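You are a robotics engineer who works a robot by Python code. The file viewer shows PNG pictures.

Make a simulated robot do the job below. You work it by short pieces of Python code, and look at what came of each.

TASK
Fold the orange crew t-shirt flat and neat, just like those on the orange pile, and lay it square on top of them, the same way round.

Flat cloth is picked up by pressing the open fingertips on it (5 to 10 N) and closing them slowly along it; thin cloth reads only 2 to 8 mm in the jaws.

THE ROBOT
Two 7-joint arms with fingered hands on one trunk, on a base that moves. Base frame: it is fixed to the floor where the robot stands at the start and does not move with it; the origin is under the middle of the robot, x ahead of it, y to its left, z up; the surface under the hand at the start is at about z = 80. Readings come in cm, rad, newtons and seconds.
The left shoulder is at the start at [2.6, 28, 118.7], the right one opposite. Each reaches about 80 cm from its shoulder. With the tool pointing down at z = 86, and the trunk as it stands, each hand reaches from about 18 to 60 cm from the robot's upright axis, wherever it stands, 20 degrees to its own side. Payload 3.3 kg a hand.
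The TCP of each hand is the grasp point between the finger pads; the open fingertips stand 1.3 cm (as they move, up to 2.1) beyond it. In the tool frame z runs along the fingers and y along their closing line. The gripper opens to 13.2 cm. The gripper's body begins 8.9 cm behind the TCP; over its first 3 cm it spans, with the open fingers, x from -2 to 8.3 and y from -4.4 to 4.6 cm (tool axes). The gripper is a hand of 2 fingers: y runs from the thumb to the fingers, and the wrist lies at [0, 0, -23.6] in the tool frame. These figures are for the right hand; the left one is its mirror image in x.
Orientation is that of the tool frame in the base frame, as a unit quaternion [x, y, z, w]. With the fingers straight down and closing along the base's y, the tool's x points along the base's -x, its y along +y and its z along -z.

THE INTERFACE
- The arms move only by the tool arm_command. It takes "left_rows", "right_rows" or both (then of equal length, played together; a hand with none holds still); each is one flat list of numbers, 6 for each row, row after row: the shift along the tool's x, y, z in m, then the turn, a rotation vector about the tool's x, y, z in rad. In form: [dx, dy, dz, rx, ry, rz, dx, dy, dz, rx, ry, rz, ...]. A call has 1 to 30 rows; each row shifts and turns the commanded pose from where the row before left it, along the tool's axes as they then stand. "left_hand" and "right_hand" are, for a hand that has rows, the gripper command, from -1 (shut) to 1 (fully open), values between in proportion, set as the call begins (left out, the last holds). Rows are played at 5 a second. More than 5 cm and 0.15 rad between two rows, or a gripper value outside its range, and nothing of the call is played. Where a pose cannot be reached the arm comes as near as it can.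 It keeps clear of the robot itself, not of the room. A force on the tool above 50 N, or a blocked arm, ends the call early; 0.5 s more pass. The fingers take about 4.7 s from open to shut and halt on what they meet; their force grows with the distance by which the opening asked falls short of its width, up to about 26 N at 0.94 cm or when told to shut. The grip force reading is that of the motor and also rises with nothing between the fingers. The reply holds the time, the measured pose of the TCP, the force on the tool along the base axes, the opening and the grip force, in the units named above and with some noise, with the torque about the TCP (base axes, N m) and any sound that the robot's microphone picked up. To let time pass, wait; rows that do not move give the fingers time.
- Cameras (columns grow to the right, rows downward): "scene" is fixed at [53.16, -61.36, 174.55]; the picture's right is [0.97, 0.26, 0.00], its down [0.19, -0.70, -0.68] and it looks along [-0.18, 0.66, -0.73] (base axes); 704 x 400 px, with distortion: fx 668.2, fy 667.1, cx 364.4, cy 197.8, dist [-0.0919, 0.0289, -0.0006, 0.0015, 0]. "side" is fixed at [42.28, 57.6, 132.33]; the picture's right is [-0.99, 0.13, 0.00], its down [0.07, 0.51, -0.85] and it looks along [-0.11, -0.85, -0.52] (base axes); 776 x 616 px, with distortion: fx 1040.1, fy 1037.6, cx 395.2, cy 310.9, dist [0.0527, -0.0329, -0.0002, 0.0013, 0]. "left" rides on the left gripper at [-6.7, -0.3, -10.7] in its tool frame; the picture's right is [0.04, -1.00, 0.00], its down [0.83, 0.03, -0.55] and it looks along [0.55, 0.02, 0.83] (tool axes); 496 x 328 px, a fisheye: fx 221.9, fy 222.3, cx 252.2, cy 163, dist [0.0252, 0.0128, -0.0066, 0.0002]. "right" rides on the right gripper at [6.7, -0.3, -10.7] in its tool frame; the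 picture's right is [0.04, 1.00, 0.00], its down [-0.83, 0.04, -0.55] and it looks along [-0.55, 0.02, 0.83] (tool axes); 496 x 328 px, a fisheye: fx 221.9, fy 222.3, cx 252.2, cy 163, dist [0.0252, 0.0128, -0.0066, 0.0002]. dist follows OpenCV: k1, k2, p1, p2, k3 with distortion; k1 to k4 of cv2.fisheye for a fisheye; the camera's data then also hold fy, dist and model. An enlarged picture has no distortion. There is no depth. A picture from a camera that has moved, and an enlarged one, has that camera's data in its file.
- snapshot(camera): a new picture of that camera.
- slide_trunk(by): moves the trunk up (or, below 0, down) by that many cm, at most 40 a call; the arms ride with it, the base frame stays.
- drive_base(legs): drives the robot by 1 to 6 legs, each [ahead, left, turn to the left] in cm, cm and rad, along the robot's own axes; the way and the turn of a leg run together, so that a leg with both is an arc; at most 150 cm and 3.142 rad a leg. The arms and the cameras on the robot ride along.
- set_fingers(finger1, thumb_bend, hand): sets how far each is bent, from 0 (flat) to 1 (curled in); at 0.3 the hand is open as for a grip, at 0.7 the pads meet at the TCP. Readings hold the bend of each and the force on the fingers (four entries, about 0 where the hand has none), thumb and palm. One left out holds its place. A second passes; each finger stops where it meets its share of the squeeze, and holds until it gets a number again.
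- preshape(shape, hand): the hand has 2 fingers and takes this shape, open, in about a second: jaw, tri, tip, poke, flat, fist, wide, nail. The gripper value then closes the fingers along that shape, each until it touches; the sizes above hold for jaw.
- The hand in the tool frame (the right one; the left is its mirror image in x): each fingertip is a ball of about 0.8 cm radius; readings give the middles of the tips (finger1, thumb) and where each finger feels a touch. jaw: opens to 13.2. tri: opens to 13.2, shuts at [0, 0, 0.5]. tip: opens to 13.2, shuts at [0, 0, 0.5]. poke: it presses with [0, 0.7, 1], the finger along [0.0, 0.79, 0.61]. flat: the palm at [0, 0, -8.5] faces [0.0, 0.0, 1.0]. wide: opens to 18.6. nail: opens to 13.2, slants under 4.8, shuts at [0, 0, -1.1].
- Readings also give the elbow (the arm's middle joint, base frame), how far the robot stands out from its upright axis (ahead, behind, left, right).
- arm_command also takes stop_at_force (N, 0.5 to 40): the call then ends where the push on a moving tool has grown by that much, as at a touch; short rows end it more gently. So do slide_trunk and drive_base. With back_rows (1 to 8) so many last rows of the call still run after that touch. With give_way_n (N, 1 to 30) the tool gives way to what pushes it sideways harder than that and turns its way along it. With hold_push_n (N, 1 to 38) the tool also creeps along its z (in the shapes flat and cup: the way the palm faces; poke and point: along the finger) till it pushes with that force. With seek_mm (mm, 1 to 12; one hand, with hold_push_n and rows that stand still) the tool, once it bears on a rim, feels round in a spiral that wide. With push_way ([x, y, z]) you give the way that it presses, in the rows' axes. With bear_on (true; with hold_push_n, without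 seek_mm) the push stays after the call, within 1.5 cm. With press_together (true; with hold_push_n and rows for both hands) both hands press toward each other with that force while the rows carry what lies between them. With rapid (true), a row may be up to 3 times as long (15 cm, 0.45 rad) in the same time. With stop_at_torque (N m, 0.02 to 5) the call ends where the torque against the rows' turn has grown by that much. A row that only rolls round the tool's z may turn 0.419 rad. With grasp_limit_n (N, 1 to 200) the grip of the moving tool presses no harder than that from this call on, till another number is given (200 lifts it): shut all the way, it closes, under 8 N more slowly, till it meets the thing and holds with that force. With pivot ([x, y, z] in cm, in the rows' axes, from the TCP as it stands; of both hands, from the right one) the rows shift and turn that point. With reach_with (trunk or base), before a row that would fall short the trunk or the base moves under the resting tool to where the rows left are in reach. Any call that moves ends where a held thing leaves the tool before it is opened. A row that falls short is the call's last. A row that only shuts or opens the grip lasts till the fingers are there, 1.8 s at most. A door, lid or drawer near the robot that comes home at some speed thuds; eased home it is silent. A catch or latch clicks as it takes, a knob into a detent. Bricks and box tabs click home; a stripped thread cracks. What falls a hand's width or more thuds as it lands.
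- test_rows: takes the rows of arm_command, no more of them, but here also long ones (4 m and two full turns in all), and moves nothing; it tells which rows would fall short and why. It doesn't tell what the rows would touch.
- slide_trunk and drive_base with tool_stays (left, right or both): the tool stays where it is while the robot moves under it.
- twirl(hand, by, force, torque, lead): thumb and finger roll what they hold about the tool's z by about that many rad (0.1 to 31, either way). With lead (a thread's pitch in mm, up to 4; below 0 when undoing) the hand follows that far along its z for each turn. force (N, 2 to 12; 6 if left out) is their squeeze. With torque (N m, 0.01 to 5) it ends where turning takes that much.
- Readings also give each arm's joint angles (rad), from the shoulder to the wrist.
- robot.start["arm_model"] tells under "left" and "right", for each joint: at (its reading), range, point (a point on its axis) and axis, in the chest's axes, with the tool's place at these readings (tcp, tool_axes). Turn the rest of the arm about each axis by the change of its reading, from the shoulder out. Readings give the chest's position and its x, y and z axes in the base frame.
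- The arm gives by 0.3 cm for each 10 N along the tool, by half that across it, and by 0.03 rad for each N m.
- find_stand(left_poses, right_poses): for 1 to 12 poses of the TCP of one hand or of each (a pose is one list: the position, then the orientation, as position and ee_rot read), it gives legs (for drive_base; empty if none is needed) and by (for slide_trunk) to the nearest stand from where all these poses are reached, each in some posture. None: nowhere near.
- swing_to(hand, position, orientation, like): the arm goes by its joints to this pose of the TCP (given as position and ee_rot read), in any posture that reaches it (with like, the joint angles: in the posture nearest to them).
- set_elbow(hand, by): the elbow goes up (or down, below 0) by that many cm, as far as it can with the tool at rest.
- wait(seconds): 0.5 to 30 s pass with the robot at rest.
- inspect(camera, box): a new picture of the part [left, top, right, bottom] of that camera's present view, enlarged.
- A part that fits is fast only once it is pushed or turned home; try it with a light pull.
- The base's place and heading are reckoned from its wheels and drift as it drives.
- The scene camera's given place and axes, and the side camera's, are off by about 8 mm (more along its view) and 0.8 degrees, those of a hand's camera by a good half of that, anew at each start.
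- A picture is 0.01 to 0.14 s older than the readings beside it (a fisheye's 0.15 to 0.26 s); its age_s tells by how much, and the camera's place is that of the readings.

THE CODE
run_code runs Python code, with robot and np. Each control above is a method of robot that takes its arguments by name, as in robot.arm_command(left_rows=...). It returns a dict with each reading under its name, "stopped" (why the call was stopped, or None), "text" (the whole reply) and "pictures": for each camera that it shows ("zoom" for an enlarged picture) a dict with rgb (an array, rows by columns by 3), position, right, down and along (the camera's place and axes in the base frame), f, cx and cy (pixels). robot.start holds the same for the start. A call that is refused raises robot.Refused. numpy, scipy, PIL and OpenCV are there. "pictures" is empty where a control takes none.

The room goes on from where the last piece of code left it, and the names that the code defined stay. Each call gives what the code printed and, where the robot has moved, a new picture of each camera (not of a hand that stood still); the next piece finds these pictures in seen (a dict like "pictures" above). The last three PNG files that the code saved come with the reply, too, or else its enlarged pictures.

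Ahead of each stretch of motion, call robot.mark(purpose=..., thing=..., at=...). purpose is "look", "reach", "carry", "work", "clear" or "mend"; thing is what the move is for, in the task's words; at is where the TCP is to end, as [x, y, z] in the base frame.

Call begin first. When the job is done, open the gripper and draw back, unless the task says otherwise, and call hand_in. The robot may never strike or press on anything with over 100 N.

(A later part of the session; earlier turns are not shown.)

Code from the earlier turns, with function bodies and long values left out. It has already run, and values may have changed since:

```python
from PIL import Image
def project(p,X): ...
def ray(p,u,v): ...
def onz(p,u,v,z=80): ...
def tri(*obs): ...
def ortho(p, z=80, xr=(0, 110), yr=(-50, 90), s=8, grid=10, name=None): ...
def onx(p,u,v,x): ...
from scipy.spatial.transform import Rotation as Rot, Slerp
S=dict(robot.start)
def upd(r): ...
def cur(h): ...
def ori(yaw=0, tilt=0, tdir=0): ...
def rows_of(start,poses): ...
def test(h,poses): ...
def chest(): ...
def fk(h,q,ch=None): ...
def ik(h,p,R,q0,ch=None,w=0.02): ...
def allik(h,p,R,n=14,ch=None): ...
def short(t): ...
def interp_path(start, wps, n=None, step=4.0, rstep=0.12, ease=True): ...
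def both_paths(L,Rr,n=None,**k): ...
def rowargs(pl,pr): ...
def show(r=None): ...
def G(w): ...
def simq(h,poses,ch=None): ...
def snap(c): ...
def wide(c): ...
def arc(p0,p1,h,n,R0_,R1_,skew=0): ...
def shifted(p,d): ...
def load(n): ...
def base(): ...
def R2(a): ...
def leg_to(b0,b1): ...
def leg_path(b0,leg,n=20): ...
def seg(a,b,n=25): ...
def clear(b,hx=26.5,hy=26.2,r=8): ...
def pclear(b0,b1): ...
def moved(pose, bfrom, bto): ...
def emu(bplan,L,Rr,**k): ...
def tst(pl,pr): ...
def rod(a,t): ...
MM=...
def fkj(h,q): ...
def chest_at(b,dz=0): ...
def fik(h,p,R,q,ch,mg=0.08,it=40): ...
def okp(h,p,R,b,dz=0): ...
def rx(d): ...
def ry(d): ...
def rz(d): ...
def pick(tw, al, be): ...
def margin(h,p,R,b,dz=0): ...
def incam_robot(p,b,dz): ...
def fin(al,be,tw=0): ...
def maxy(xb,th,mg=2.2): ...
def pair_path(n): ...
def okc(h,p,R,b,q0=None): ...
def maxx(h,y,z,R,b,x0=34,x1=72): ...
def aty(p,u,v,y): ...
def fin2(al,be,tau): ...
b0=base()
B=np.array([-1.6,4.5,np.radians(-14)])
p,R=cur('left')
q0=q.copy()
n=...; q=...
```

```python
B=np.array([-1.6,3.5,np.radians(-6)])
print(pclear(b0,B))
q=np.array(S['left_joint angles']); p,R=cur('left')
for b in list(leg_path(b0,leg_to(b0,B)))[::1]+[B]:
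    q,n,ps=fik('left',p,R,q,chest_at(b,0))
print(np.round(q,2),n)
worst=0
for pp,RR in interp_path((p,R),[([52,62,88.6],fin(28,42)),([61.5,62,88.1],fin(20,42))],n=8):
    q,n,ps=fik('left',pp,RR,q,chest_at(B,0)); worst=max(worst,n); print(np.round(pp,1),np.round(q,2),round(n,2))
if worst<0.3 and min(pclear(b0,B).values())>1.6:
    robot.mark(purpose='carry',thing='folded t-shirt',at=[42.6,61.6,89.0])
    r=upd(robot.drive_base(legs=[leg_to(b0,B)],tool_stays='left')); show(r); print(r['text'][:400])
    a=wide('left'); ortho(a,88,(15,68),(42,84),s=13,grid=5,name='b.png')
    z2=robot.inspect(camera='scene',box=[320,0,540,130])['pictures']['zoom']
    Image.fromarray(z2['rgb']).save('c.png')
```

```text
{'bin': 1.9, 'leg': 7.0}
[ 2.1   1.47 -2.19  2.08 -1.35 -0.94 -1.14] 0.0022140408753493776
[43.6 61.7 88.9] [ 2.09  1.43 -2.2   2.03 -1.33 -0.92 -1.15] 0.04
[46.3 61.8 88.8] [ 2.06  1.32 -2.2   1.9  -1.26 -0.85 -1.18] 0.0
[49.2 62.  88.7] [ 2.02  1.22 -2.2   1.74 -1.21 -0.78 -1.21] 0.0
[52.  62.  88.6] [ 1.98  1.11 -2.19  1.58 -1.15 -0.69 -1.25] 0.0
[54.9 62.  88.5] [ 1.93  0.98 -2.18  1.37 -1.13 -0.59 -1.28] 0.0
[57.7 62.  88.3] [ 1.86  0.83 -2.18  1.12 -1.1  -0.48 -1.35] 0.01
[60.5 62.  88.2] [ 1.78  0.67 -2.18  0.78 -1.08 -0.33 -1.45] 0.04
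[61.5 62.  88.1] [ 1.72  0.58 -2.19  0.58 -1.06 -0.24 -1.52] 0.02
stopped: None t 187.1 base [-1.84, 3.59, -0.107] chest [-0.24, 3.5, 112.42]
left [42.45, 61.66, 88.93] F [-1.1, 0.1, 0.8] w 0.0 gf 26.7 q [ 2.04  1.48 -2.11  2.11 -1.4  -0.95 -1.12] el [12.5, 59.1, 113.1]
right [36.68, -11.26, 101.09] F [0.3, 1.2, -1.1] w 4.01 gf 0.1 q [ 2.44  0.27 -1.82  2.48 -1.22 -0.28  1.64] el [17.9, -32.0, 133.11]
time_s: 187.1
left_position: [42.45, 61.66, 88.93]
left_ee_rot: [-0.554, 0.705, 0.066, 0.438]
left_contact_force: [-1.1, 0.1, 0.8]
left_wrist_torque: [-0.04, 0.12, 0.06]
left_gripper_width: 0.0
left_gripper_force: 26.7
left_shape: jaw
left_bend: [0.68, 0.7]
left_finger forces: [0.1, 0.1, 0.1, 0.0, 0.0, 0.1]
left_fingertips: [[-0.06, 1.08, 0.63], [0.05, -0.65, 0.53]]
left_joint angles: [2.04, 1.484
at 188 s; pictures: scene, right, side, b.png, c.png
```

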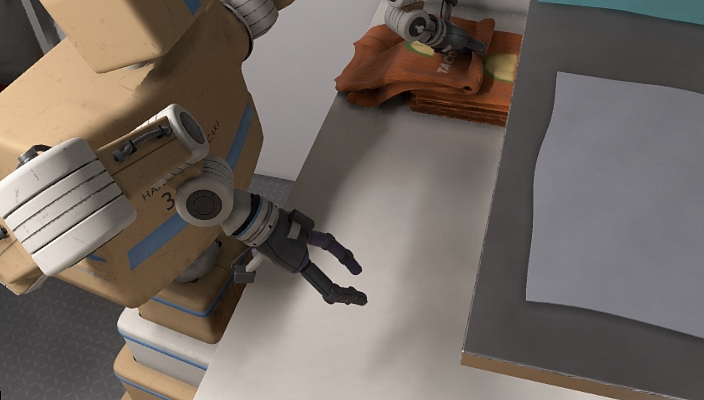

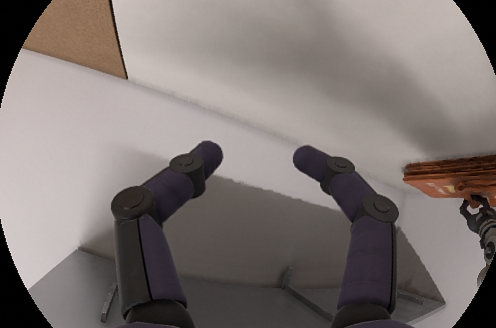

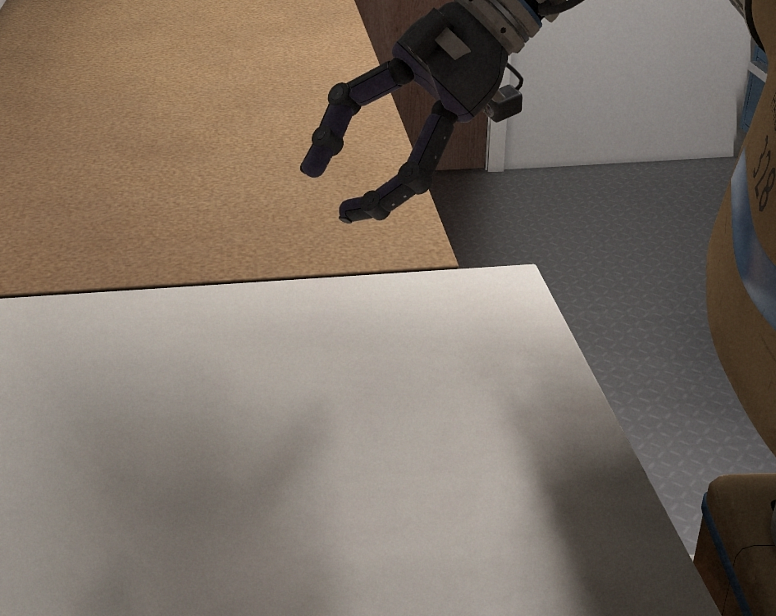

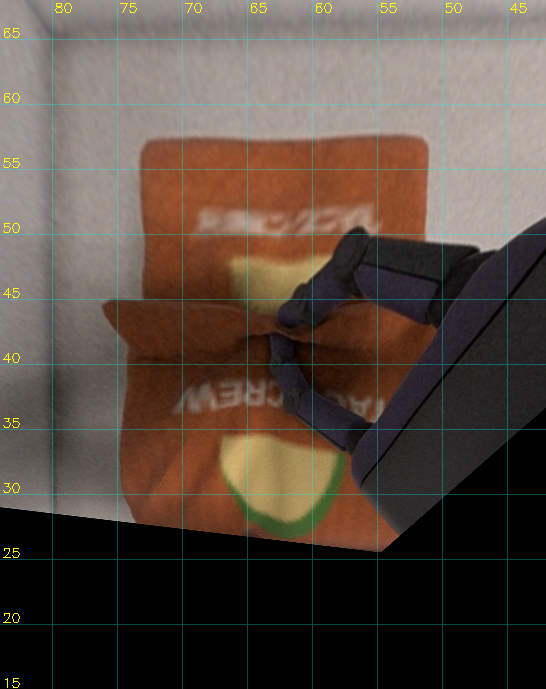

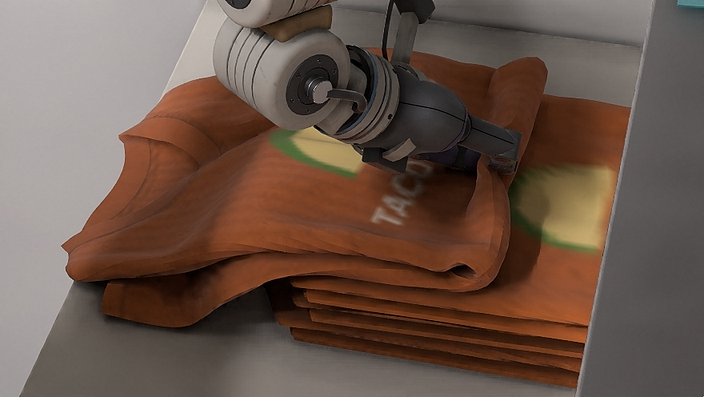

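```python
pl,pr=both_paths([([55.5,61.7,88.5],fin(24,42))],None,n=16)
t=tst(pl,pr); print(t)
if 'every row' in ' '.join(t).lower():
    robot.mark(purpose='carry',thing='folded t-shirt',at=[55.5,61.7,88.5])
    r=upd(robot.arm_command(**rowargs(pl,pr))); show(r)
    a=wide('left'); ortho(a,86,(25,72),(42,84),s=13,grid=5,name='b.png')
    z2=robot.inspect(camera='scene',box=[340,0,540,135])['pictures']['zoom']
    Image.fromarray(z2['rgb']).save('c.png')
    z=robot.inspect(camera='right',box=[385,130,496,240])['pictures']['zoom']
    Image.fromarray(z['rgb'][::-1,::-1]).save('a.png')
```

```text
['every row is in reach']
stopped: None t 191.9 base [-1.84, 3.59, -0.107] chest [-0.14, 3.47, 112.52]
left [55.58, 61.5, 88.49] F [-1.1, -0.1, 0.8] w 0.0 gf 26.2 q [ 1.88  0.95 -2.09  1.32 -1.2  -0.6  -1.28] el [25.4, 51.1, 116.1]
right [36.69, -11.25, 101.1] F [0.4, 0.9, -0.9] w 4.01 gf 0.0 q [ 2.44  0.27 -1.82  2.48 -1.22 -0.29  1.64] el [17.9, -31.8, 133.2]
at 195 s; pictures: scene, left, side, b.png, c.png, a.png
```

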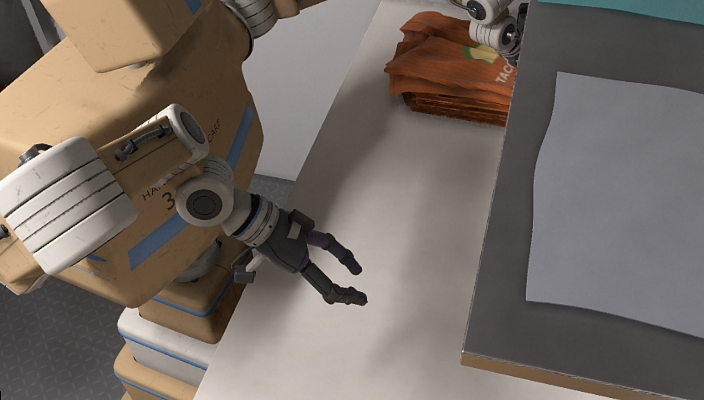

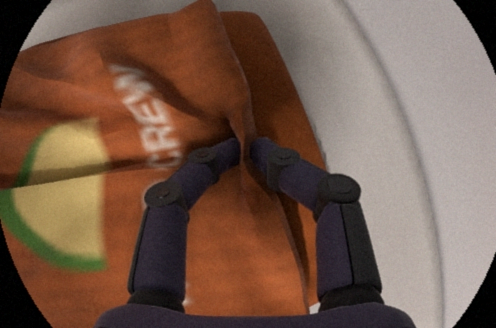

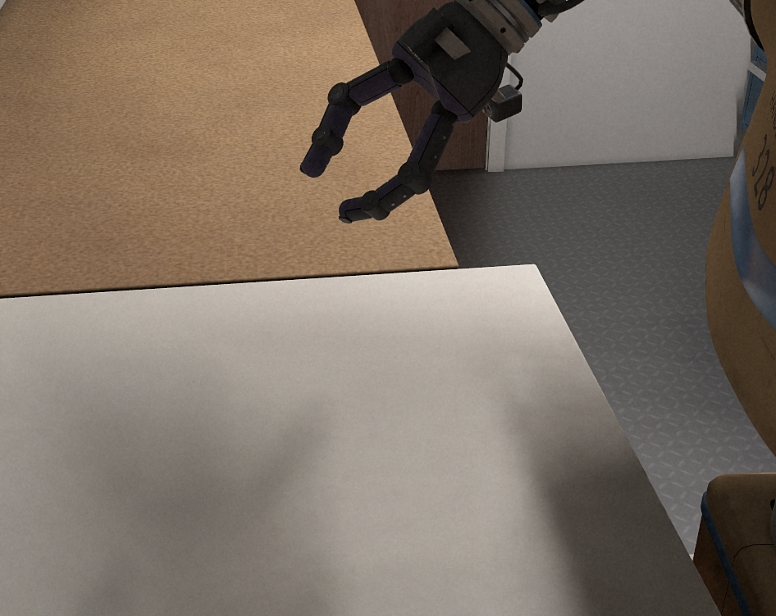

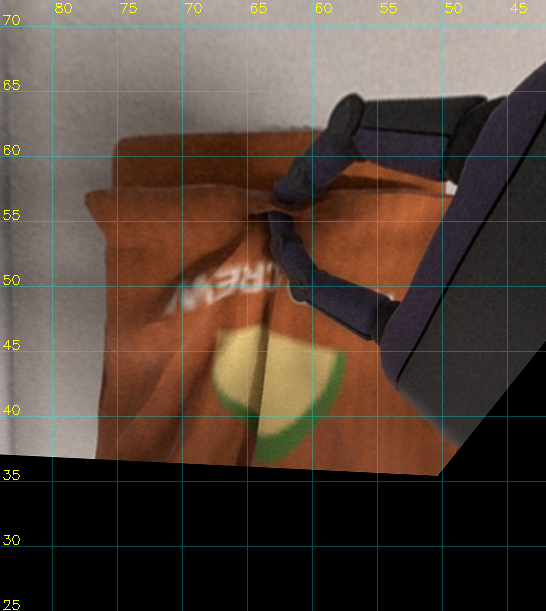

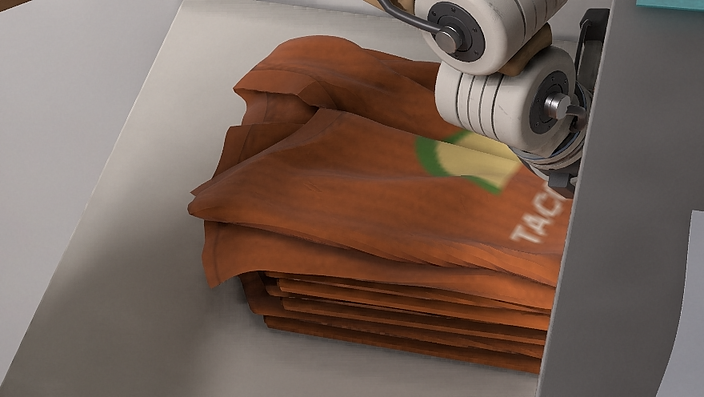

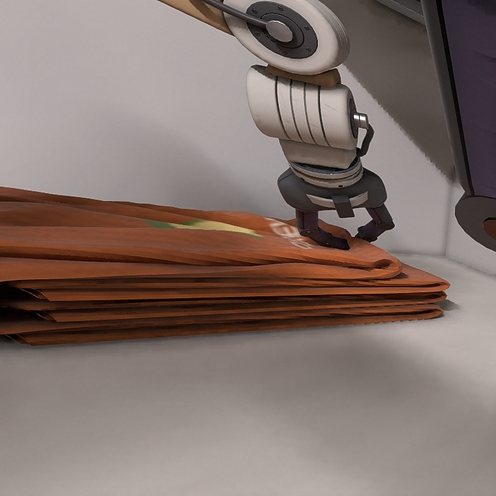

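```python
pl,pr=both_paths([([60.9,61.8,88.2],fin(20,42))],None,n=8)
t=tst(pl,pr); print(t)
def looks(zz=86.5):
    global a
    a=wide('left'); ortho(a,zz,(22,72),(40,86),s=13,grid=5,name='b.png')
    z2=robot.inspect(camera='scene',box=[370,0,540,135])['pictures']['zoom']
    Image.fromarray(z2['rgb']).save('c.png')
    z=robot.inspect(camera='right',box=[385,130,496,240])['pictures']['zoom']
    Image.fromarray(z['rgb'][::-1,::-1]).save('a.png')
if 'every row' in ' '.join(t).lower():
    robot.mark(purpose='carry',thing='folded t-shirt',at=[60.9,61.8,88.2])
    r=upd(robot.arm_command(**rowargs(pl,pr))); show(r); looks(86)
```

```text
['every row is in reach']
stopped: None t 198.7 base [-1.84, 3.59, -0.107] chest [-0.11, 3.44, 112.52]
left [61.03, 61.82, 88.22] F [-1.4, -0.2, 1.1] w 0.0 gf 26.3 q [ 1.75  0.65 -2.09  0.71 -1.11 -0.36 -1.52] el [30.6, 43.9, 114.3]
right [36.69, -11.25, 101.11] F [0.4, 1.1, -1.1] w 4.01 gf 0.1 q [ 2.44  0.26 -1.82  2.48 -1.22 -0.29  1.65] el [17.9, -31.8, 133.2]
at 199 s; pictures: scene, left, side, b.png, c.png, a.png
```

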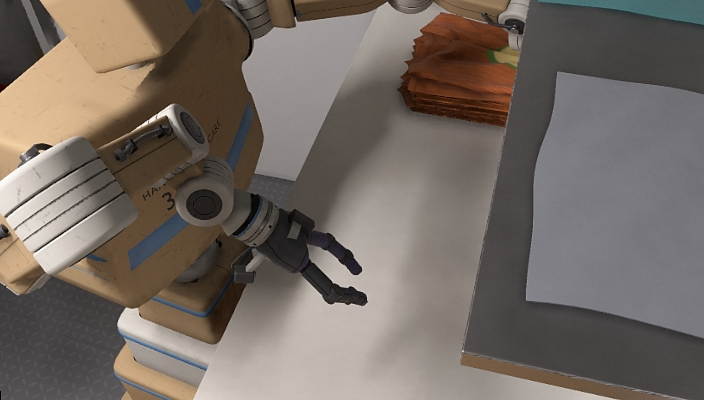

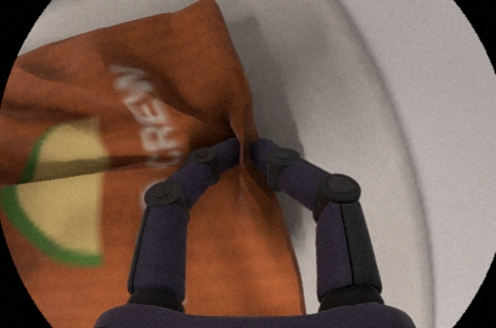

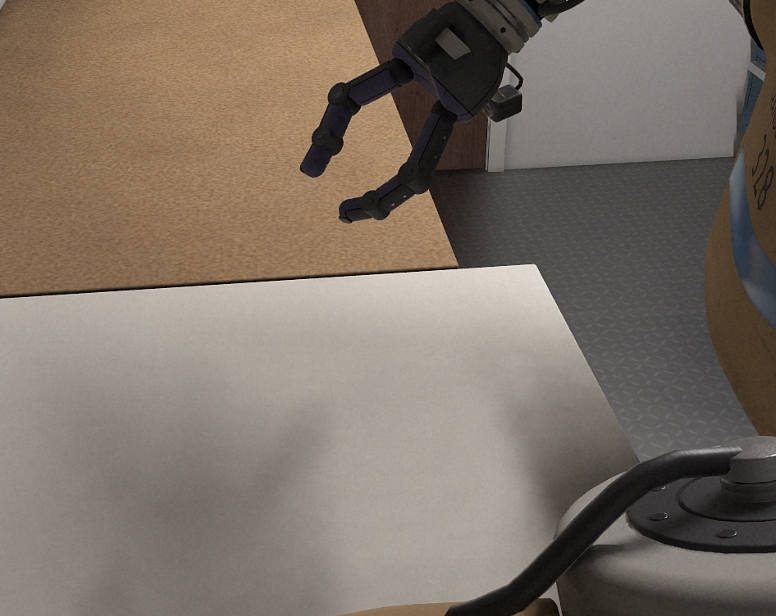

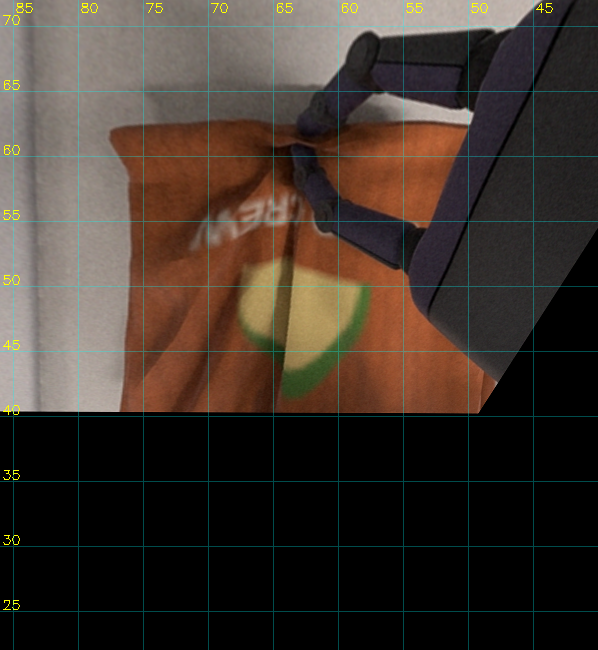

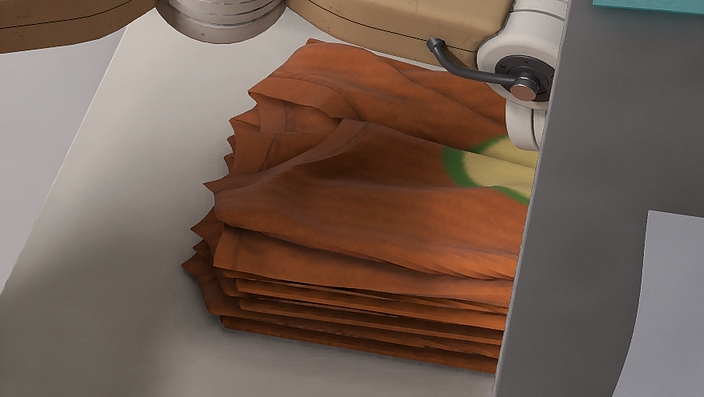

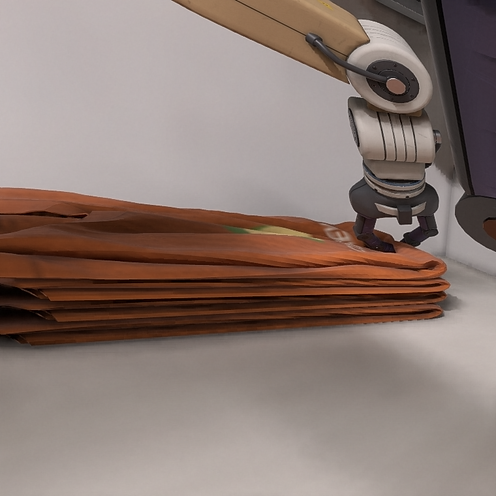

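```python
p0,Rl0=cur('left')
op=[(p0+np.array([1.1,0,0.25])*s,Slerp([0,1],Rot.concatenate([Rl0,fin(23,42)]))(s)) for s in (0.1,0.3,0.55,0.8,1.0)]
path=interp_path(op[-1],[([62.6,61.8,91.5],fin(27,38)),([56,62,97],ori(45,33,20)),([47,62,100],ori(0,28,0))],n=22)
pl=op+path
t=tst(pl,None); print(t)
print([np.round(p+R.apply([0,0,-23.6]),0) for p,R in pl[::4]])
print([round(np.degrees((pl[i][1].inv()*pl[i+1][1]).magnitude()),1) for i in range(len(pl)-1)])
```

```text
['left hand would fall short: row 26 (row 26: joint 3, 7 at its end (1 is at the shoulder); short by 0.4 cm and 0.035 rad; another posture of the arm reaches the last pose; with reach_with the robot looks for a place from which the ']
[array([ 53.,  47., 105.]), array([ 53.,  47., 105.]), array([ 51.,  50., 110.]), array([ 46.,  55., 115.]), array([ 43.,  58., 117.]), array([ 40.,  60., 119.]), array([ 37.,  62., 121.])]
[np.float64(0.6), np.float64(0.8), np.float64(0.8), np.float64(0.6), np.float64(1.1), np.float64(3.2), np.float64(3.6), np.float64(4.3), np.float64(4.3), np.float64(4.3), np.float64(4.3), np.float64(4.3), np.float64(4.3), np.float64(4.3), np.float64(4.2), np.float64(4.3), np.float64(4.3), np.float64(4.3), np.float64(4.3), np.float64(4.3), np.float64(4.3), np.float64(4.3), np.float64(4.3), np.float64(4.3), np.float64(3.2), np.float64(1.1)]
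at 199 s; pictures: scene, side
```

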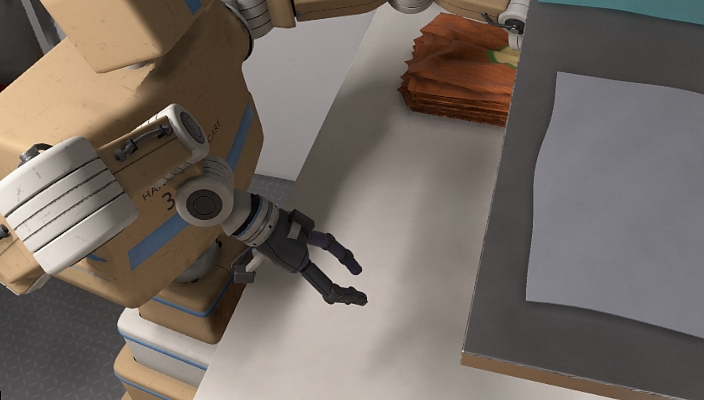

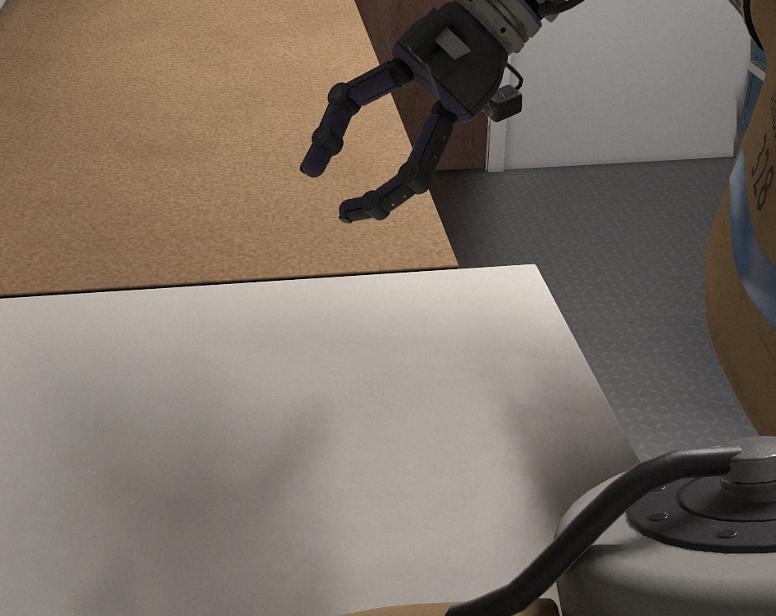

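```python
path=interp_path(op[-1],[([62.5,61.8,91.3],fin(27,39)),([57.5,61,96],fin(25,30)),([50,60,98.5],fin(20,22))],n=13)
pl=op+path
t=tst(pl,None); print(t)
if 'every row' in ' '.join(t).lower():
    robot.mark(purpose='clear',thing='folded t-shirt',at=[50,60,98.5])
    r=upd(robot.arm_command(**rowargs(pl,None),left_hand=G(2.6))); show(r); looks(87)
```

```text
['every row is in reach']
stopped: None t 202.9 base [-1.84, 3.59, -0.107] chest [-0.15, 3.49, 112.42]
left [49.88, 59.9, 98.49] F [0.0, -0.3, 0.6] w 2.66 gf 0.1 q [ 2.37  1.06 -2.18  1.38 -1.48 -0.15 -1.31] el [19.9, 53.7, 122.4]
right [36.7, -11.24, 101.1] F [0.6, 1.0, -0.8] w 4.01 gf 0.0 q [ 2.45  0.27 -1.82  2.48 -1.22 -0.28  1.64] el [17.9, -31.9, 133.1]
at 203 s; pictures: scene, left, side, b.png, c.png, a.png
```

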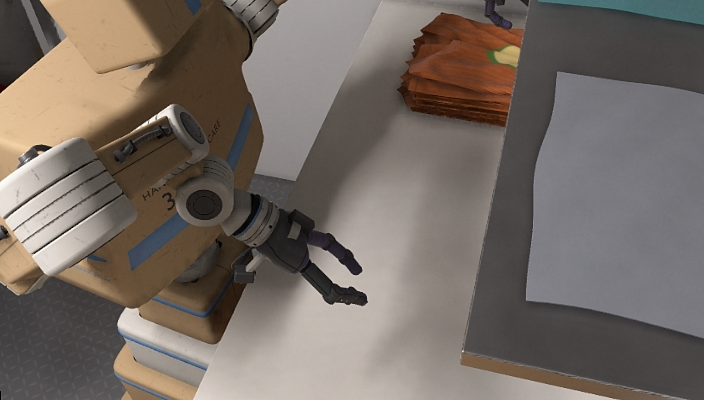

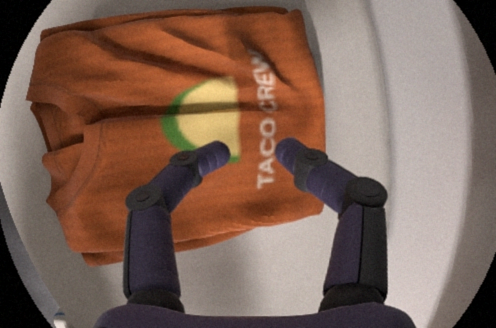

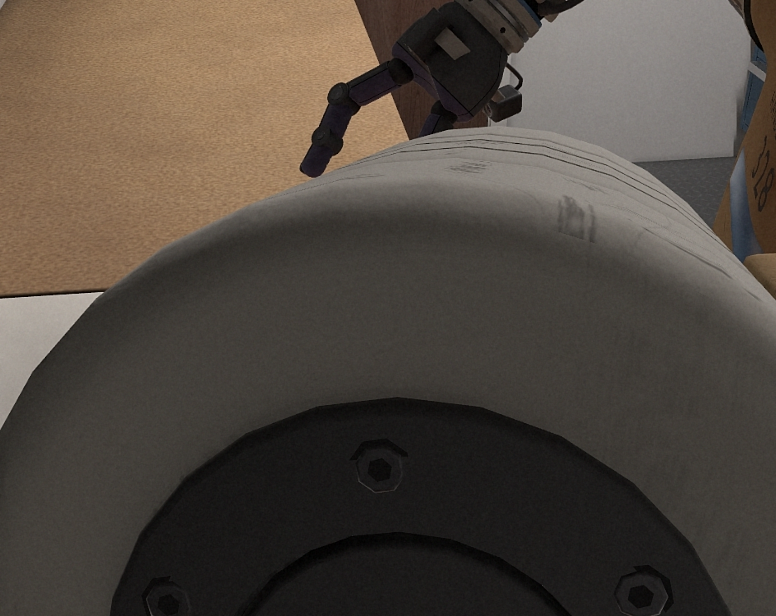

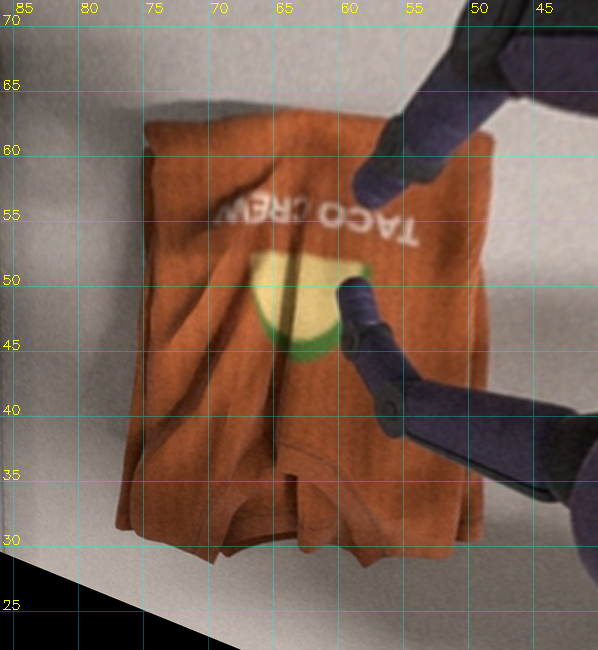

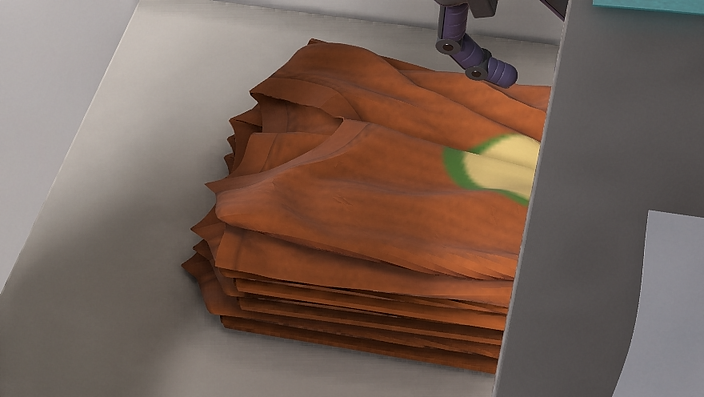

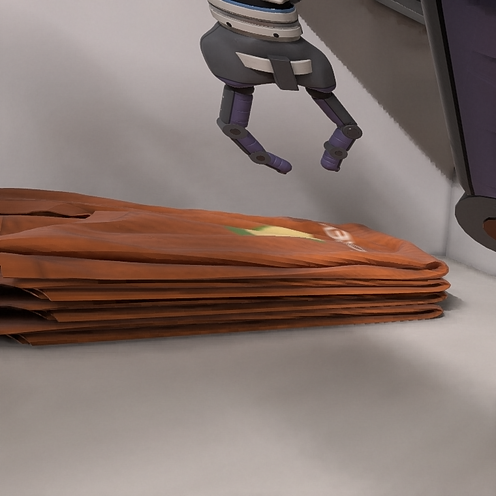

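```python
z=robot.inspect(camera='left',box=[10,0,340,280])['pictures']['zoom']; zl=z
ortho(z,88,(24,68),(44,82),s=22,grid=5,name='a.png')
z2=robot.inspect(camera='scene',box=[390,5,520,125])['pictures']['zoom']; zs=z2
Image.fromarray(z2['rgb']).save('b.png')
z3=robot.inspect(camera='left',box=[15,40,175,230])['pictures']['zoom']; zn=z3
Image.fromarray(z3['rgb']).save('c.png')
print(z['position'])
```

```text
[ 46.47  62.15 110.35]
at 203 s; pictures: a.png, b.png, c.png
```

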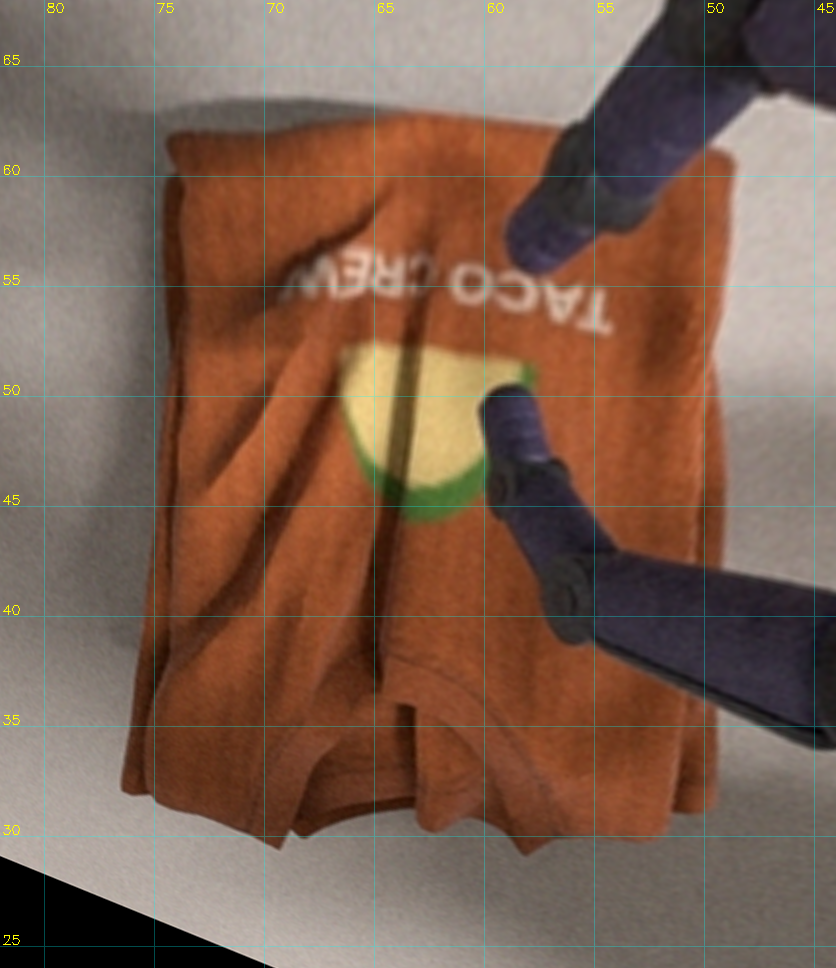

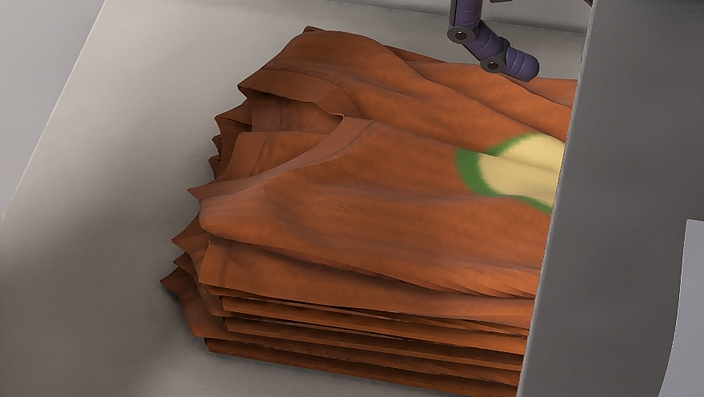

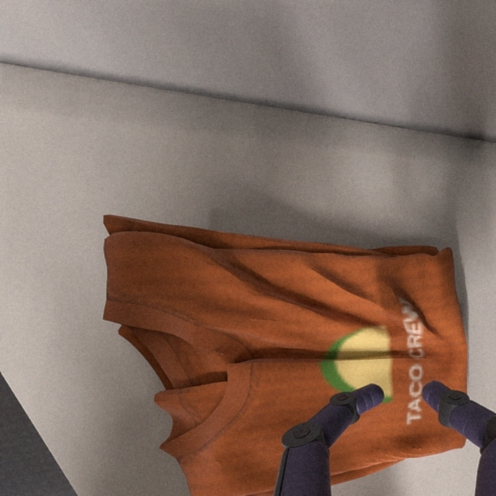

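```python
p_=robot.start['pictures']['scene']
i0=ortho(p_,85.2,(20,62),(44,88),s=11,grid=5)
i1=ortho(zs,85.2,(20,62),(44,88),s=11,grid=5)
Image.fromarray(np.hstack([i0,i1])).save('a.png')
for yaw in (0,180):
  for tl in (10,20,30):
    R=ori(yaw,tl,0)
    wp=[([42,62,96],ori(90+(yaw-90)*0.55,(tl+29)/2,25)),([33,63.5,92],R),([33,63.5,88.5],R)]
    pl,_=both_paths(wp,None)
    print(yaw,tl,len(pl),tst(pl,None))
```

```text
0 10 18 ['left hand would fall short: row 9, 10, 11, 12, 13, 14, 15 (row 9: joint 3, 5 at its end (1 is at the shoulder); short by 0.9 cm and 0.07 rad; another posture of the arm reaches the last pose; with reach_with the robot looks for a ']
0 20 17 ['left hand would fall short: row 8, 9, 10, 11, 12, 13, 14 (row 8: joint 3, 5 at its end (1 is at the shoulder); short by 0.8 cm and 0.052 rad; another posture of the arm reaches the last pose; with reach_with the robot looks for a ']
0 30 17 ['left hand would fall short: row 8, 9, 10, 11, 12, 13, 14 (row 8: joint 3, 5 at its end (1 is at the shoulder); short by 1.4 cm and 0.105 rad; another posture of the arm reaches the last pose; with reach_with the robot looks for a ']
180 10 20 ['left hand would fall short: row 11, 12, 13, 14, 15, 16 (row 11: joint 3, 5 at its end (1 is at the shoulder); short by 1.1 cm and 0.087 rad; another posture of the arm reaches the last pose; with reach_with the robot looks for a p']
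180 20 20 ['left hand would fall short: row 10, 11, 12, 13, 14, 15, 16, 17 (row 10: joint 3, 5 at its end (1 is at the shoulder); short by 0.6 cm and 0.052 rad; another posture of the arm reaches the last pose; with reach_with the robot looks']
180 30 20 ['left hand would fall short: row 10, 11, 12, 13, 14, 15, 16, 17 (row 10: joint 3, 5 at its end (1 is at the shoulder); short by 1.2 cm and 0.105 rad; another posture of the arm reaches the last pose; with reach_with the robot looks']
at 203 s; pictures: scene, side, a.png
```

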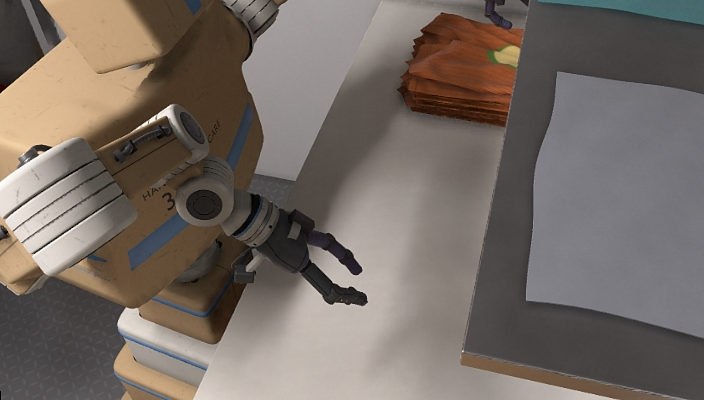

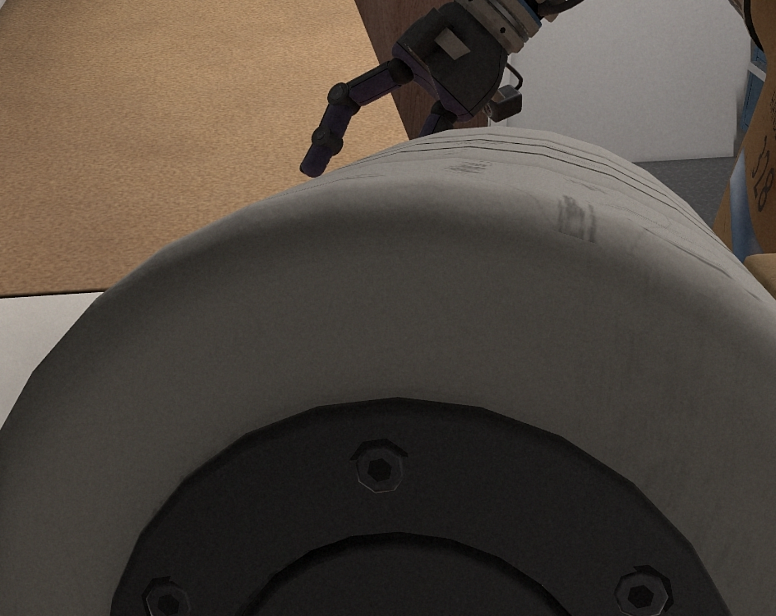

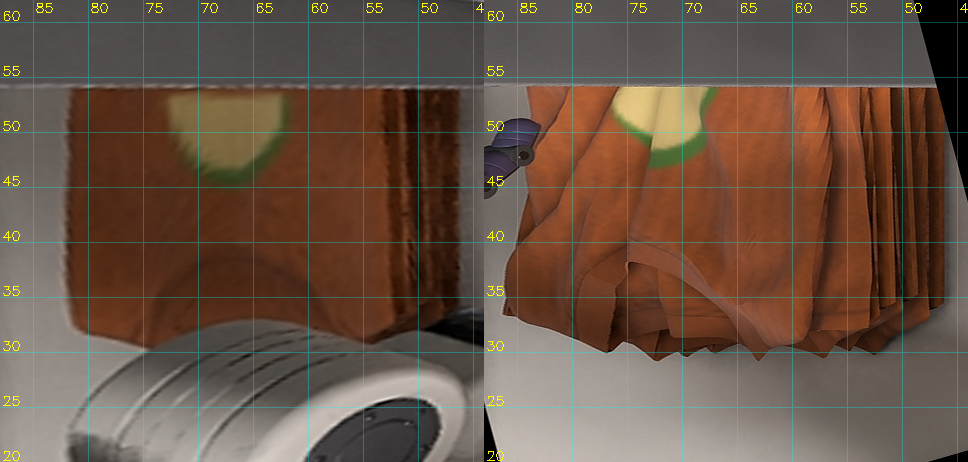

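```python
b=base()
qs=np.array(S['left_joint angles'])
for dz in (0,6,10,14):
  for yaw in (180,0):
    out=[]
    for x,tl in ((33,8),(33,18),(43,15),(43,25),(53,25),(53,35)):
        q=qs.copy(); q[6]=-1.31+(1.57 if yaw==180 else -1.57)
        q,n,ps=fik('left',[x,63,88.8],ori(yaw,tl,0),q,chest_at(b,dz),it=80)
        out.append((x,tl,round(n,1),np.round(q[[2,3,4,6]],1).tolist()))
    print(dz,yaw,out)
```

```text
0 180 [(33, 8, np.float64(18.1), [-1.6, 1.6, -1.4, 0.2]), (33, 18, np.float64(0.0), [-1.1, 1.7, -1.4, 0.0]), (43, 15, np.float64(0.0), [-2.2, 1.2, -1.4, -0.0]), (43, 25, np.float64(0.0), [-2.2, 1.4, -1.3, -0.0]), (53, 25, np.float64(0.0), [-2.2, 0.9, -1.0, -0.0]), (53, 35, np.float64(0.0), [-2.2, 1.2, -0.9, 0.0])]
0 0 [(33, 8, np.float64(18.7), [-1.6, 1.7, -1.4, -2.9]), (33, 18, np.float64(0.0), [-0.8, 1.8, -0.9, -2.9]), (43, 15, np.float64(3.2), [-2.5, 1.4, -1.3, -2.9]), (43, 25, np.float64(3.6), [-2.5, 1.6, -1.3, -2.9]), (53, 25, np.float64(1.7), [-2.5, 1.0, -0.9, -2.9]), (53, 35, np.float64(1.8), [-2.5, 1.2, -0.7, -2.9])]
6 180 [(33, 8, np.float64(1.5), [-2.5, 1.4, -1.4, -0.0]), (33, 18, np.float64(0.0), [-1.5, 1.7, -1.2, 0.0]), (43, 15, np.float64(0.0), [-2.3, 1.2, -1.1, 0.0]), (43, 25, np.float64(0.0), [-2.3, 1.4, -1.0, -0.0]), (53, 25, np.float64(0.0), [-2.2, 0.9, -0.8, 0.1]), (53, 35, np.float64(0.0), [-2.3, 1.2, -0.6, 0.1])]
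6 0 [(33, 8, np.float64(3.8), [-2.5, 1.6, -1.4, -2.9]), (33, 18, np.float64(0.0), [-0.8, 1.8, -0.6, -2.9]), (43, 15, np.float64(2.6), [-2.5, 1.3, -1.0, -2.9]), (43, 25, np.float64(3.4), [-2.5, 1.5, -1.0, -2.9]), (53, 25, np.float64(0.0), [-2.5, 0.9, -0.7, -2.9]), (53, 35, np.float64(0.2), [-2.5, 1.2, -0.5, -2.9])]
10 180 [(33, 8, np.float64(0.0), [-2.5, 1.5, -1.3, -0.0]), (33, 18, np.float64(0.0), [-2.3, 1.6, -1.3, -0.1]), (43, 15, np.float64(0.0), [-2.3, 1.2, -0.9, 0.1]), (43, 25, np.float64(0.0), [-2.4, 1.4, -0.8, 0.0]), (53, 25, np.float64(0.0), [-2.2, 0.8, -0.7, 0.2]), (53, 35, np.float64(0.0), [-2.3, 1.1, -0.4, 0.2])]
10 0 [(33, 8, np.float64(3.5), [-2.5, 1.6, -1.3, -2.9]), (33, 18, np.float64(0.0), [-0.8, 1.7, -0.6, -2.9]), (43, 15, np.float64(1.8), [-2.5, 1.3, -0.9, -2.9]), (43, 25, np.float64(2.8), [-2.5, 1.4, -0.8, -2.9]), (53, 25, np.float64(0.0), [-2.5, 0.9, -0.5, -2.8]), (53, 35, np.float64(0.0), [-2.5, 1.1, -0.3, -2.9])]
14 180 [(33, 8, np.float64(0.0), [-2.5, 1.4, -1.0, 0.0]), (33, 18, np.float64(0.0), [-2.4, 1.6, -1.1, -0.1]), (43, 15, np.float64(0.0), [-2.4, 1.1, -0.8, 0.1]), (43, 25, np.float64(0.0), [-2.5, 1.3, -0.6, 0.1]), (53, 25, np.float64(0.0), [-2.3, 0.7, -0.5, 0.2]), (53, 35, np.float64(0.0), [-2.3, 1.0, -0.2, 0.3])]
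14 0 [(33, 8, np.float64(3.0), [-2.5, 1.5, -1.0, -2.9]), (33, 18, np.float64(0.0), [-0.7, 1.6, -0.4, -2.9]), (43, 15, np.float64(0.6), [-2.5, 1.2, -0.7, -2.9]), (43, 25, np.float64(1.5), [-2.5, 1.3, -0.5, -2.9]), (53, 25, np.float64(0.0), [-2.4, 0.8, -0.4, -2.8]), (53, 35, np.float64(0.0), [-2.5, 1.0, -0.2, -2.8])]
at 203 s; pictures: none, as the robot has not moved
```

```python
robot.mark(purpose='reach',thing='collar of the folded t-shirt',at=[33.4,63.5,93])
r=upd(robot.slide_trunk(by=12,tool_stays='left')); show(r)
RS=ori(180,12,0)
pl,_=both_paths([([41,62,97],ori(138,19,28)),([33.4,63.5,93],RS)],None)
t=tst(pl,None); print(len(pl),t)
if 'every row' in ' '.join(t).lower():
    r=upd(robot.arm_command(**rowargs(pl,None),left_hand=G(9.0))); show(r); looks(88.5)
```

```text
stopped: None t 205.4 base [-1.84, 3.59, -0.107] chest [-0.84, 3.59, 124.42]
left [49.88, 59.89, 98.41] F [0.0, -0.2, 0.6] w 2.66 gf 0.2 q [ 2.07  1.11 -2.27  1.45 -1.15 -0.24 -1.23] el [20.4, 54.5, 129.9]
right [36.69, -11.21, 113.05] F [0.3, 0.9, -1.2] w 4.01 gf 0.1 q [ 2.2   0.31 -1.61  2.46 -1.46 -0.29  1.6 ] el [20.4, -33.2, 140.9]
19 ['every row is in reach']
stopped: None t 209.6 base [-1.84, 3.59, -0.107] chest [-0.95, 3.65, 124.51]
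left [33.34, 63.57, 93.1] F [-0.1, -0.4, 0.2] w 8.76 gf 0.1 q [ 2.01  1.67 -1.98  1.52 -1.36 -0.04 -0.04] el [6.9, 60.1, 123.4]
right [36.67, -11.21, 113.08] F [0.4, 0.9, -1.0] w 4.01 gf 0.1 q [ 2.2   0.31 -1.61  2.45 -1.46 -0.29  1.6 ] el [20.5, -33.3, 140.9]
at 210 s; pictures: scene, right, left, side, b.png, c.png, a.png
```

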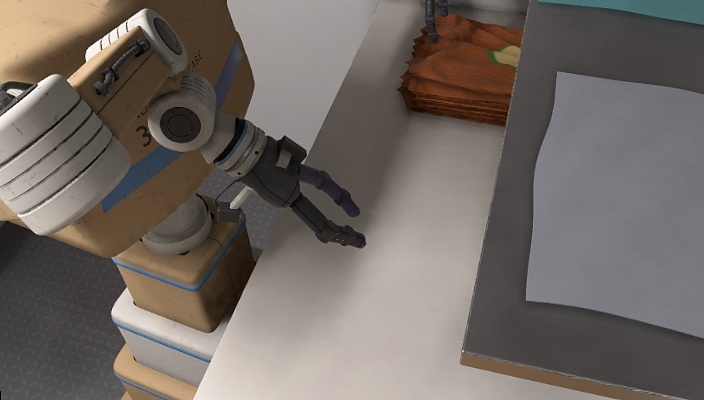

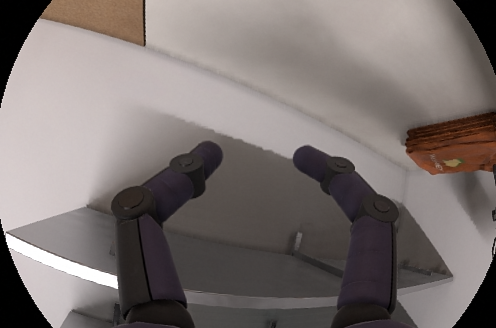

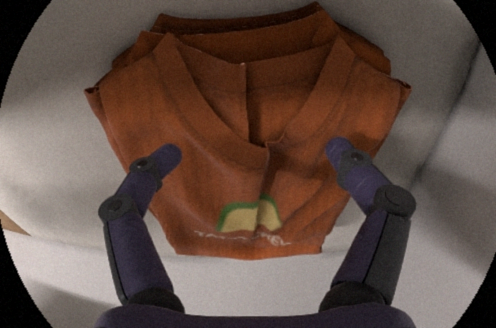

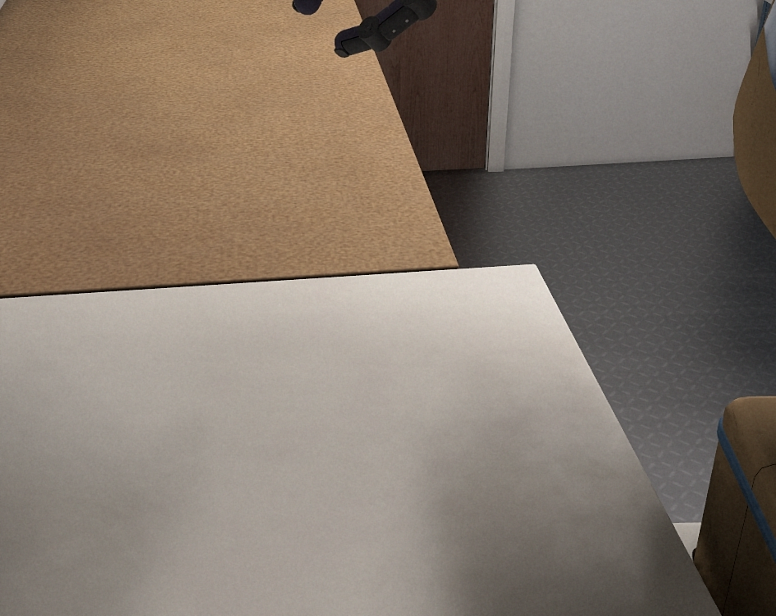

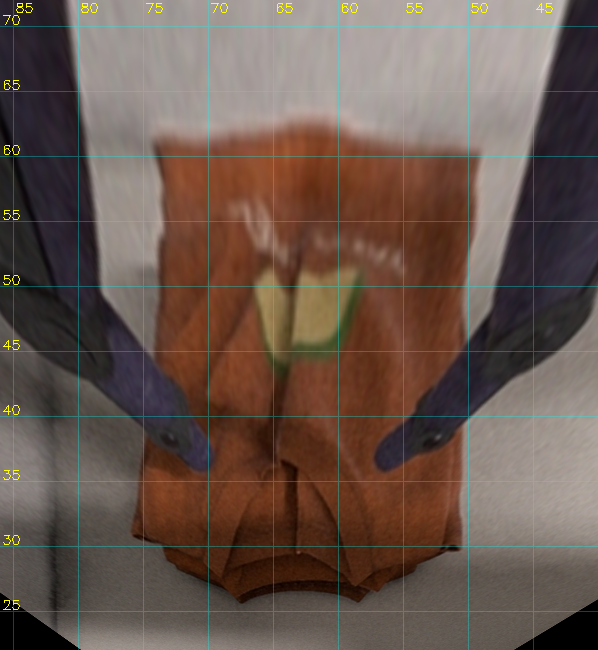

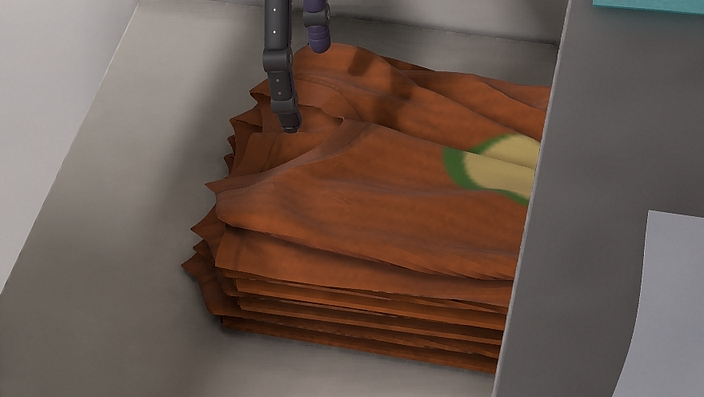

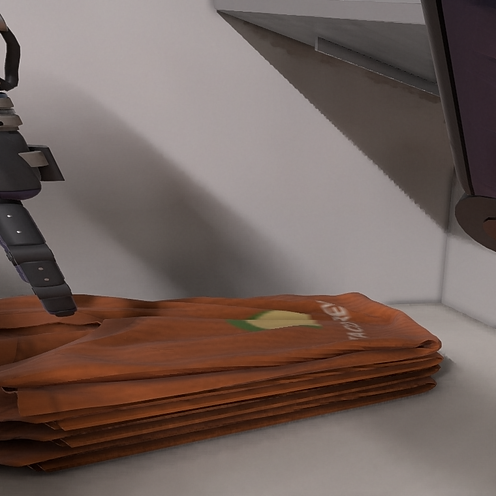

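```python
zc=robot.inspect(camera='left',box=[70,0,430,280])['pictures']['zoom']
ortho(zc,88,(24,50),(46,80),s=26,grid=5,name='a.png')
Image.fromarray(zc['rgb']).save('b.png')
print(zc['position'])
def tri2(p1,z1,xy1,p2,z2,xy2):
    u1=project(p1,np.array([*xy1,z1],float)); u2=project(p2,np.array([*xy2,z2],float))
    X,e=tri((p1,*u1),(p2,*u2)); return np.round(X,1),e
for nm,q1,q2 in (('apex',(36.0,64.0),(36.6,64.3)),('ltip',(29.4,69.3),(27.8,69.3)),('rtip',(29.2,58.1),(27.0,58.5)),('logo near corner',(51.5,57.7),(51.3,58.3)),('logo left corner',(52.4,66.5),(51.4,66.2)),('hem left',(32,76.5),(30.8,75.8))):
    print(nm,tri2(zl,88,q1,a,88.5,q2))
```

```text
[ 24.61  63.78 102.14]
apex (array([36.4, 64.1, 88.8]), [0.18, 0.18])
ltip (array([28.3, 69.9, 86.6]), [0.15, 0.15])
rtip (array([27.5, 57.6, 85.8]), [0.12, 0.12])
logo near corner (array([51.4, 58. , 88.5]), [0.24, 0.24])
logo left corner (array([52.4, 66.4, 88. ]), [0.1, 0.1])
hem left (array([31.4, 77. , 87.1]), [0.02, 0.02])
at 210 s; pictures: a.png, b.png
```

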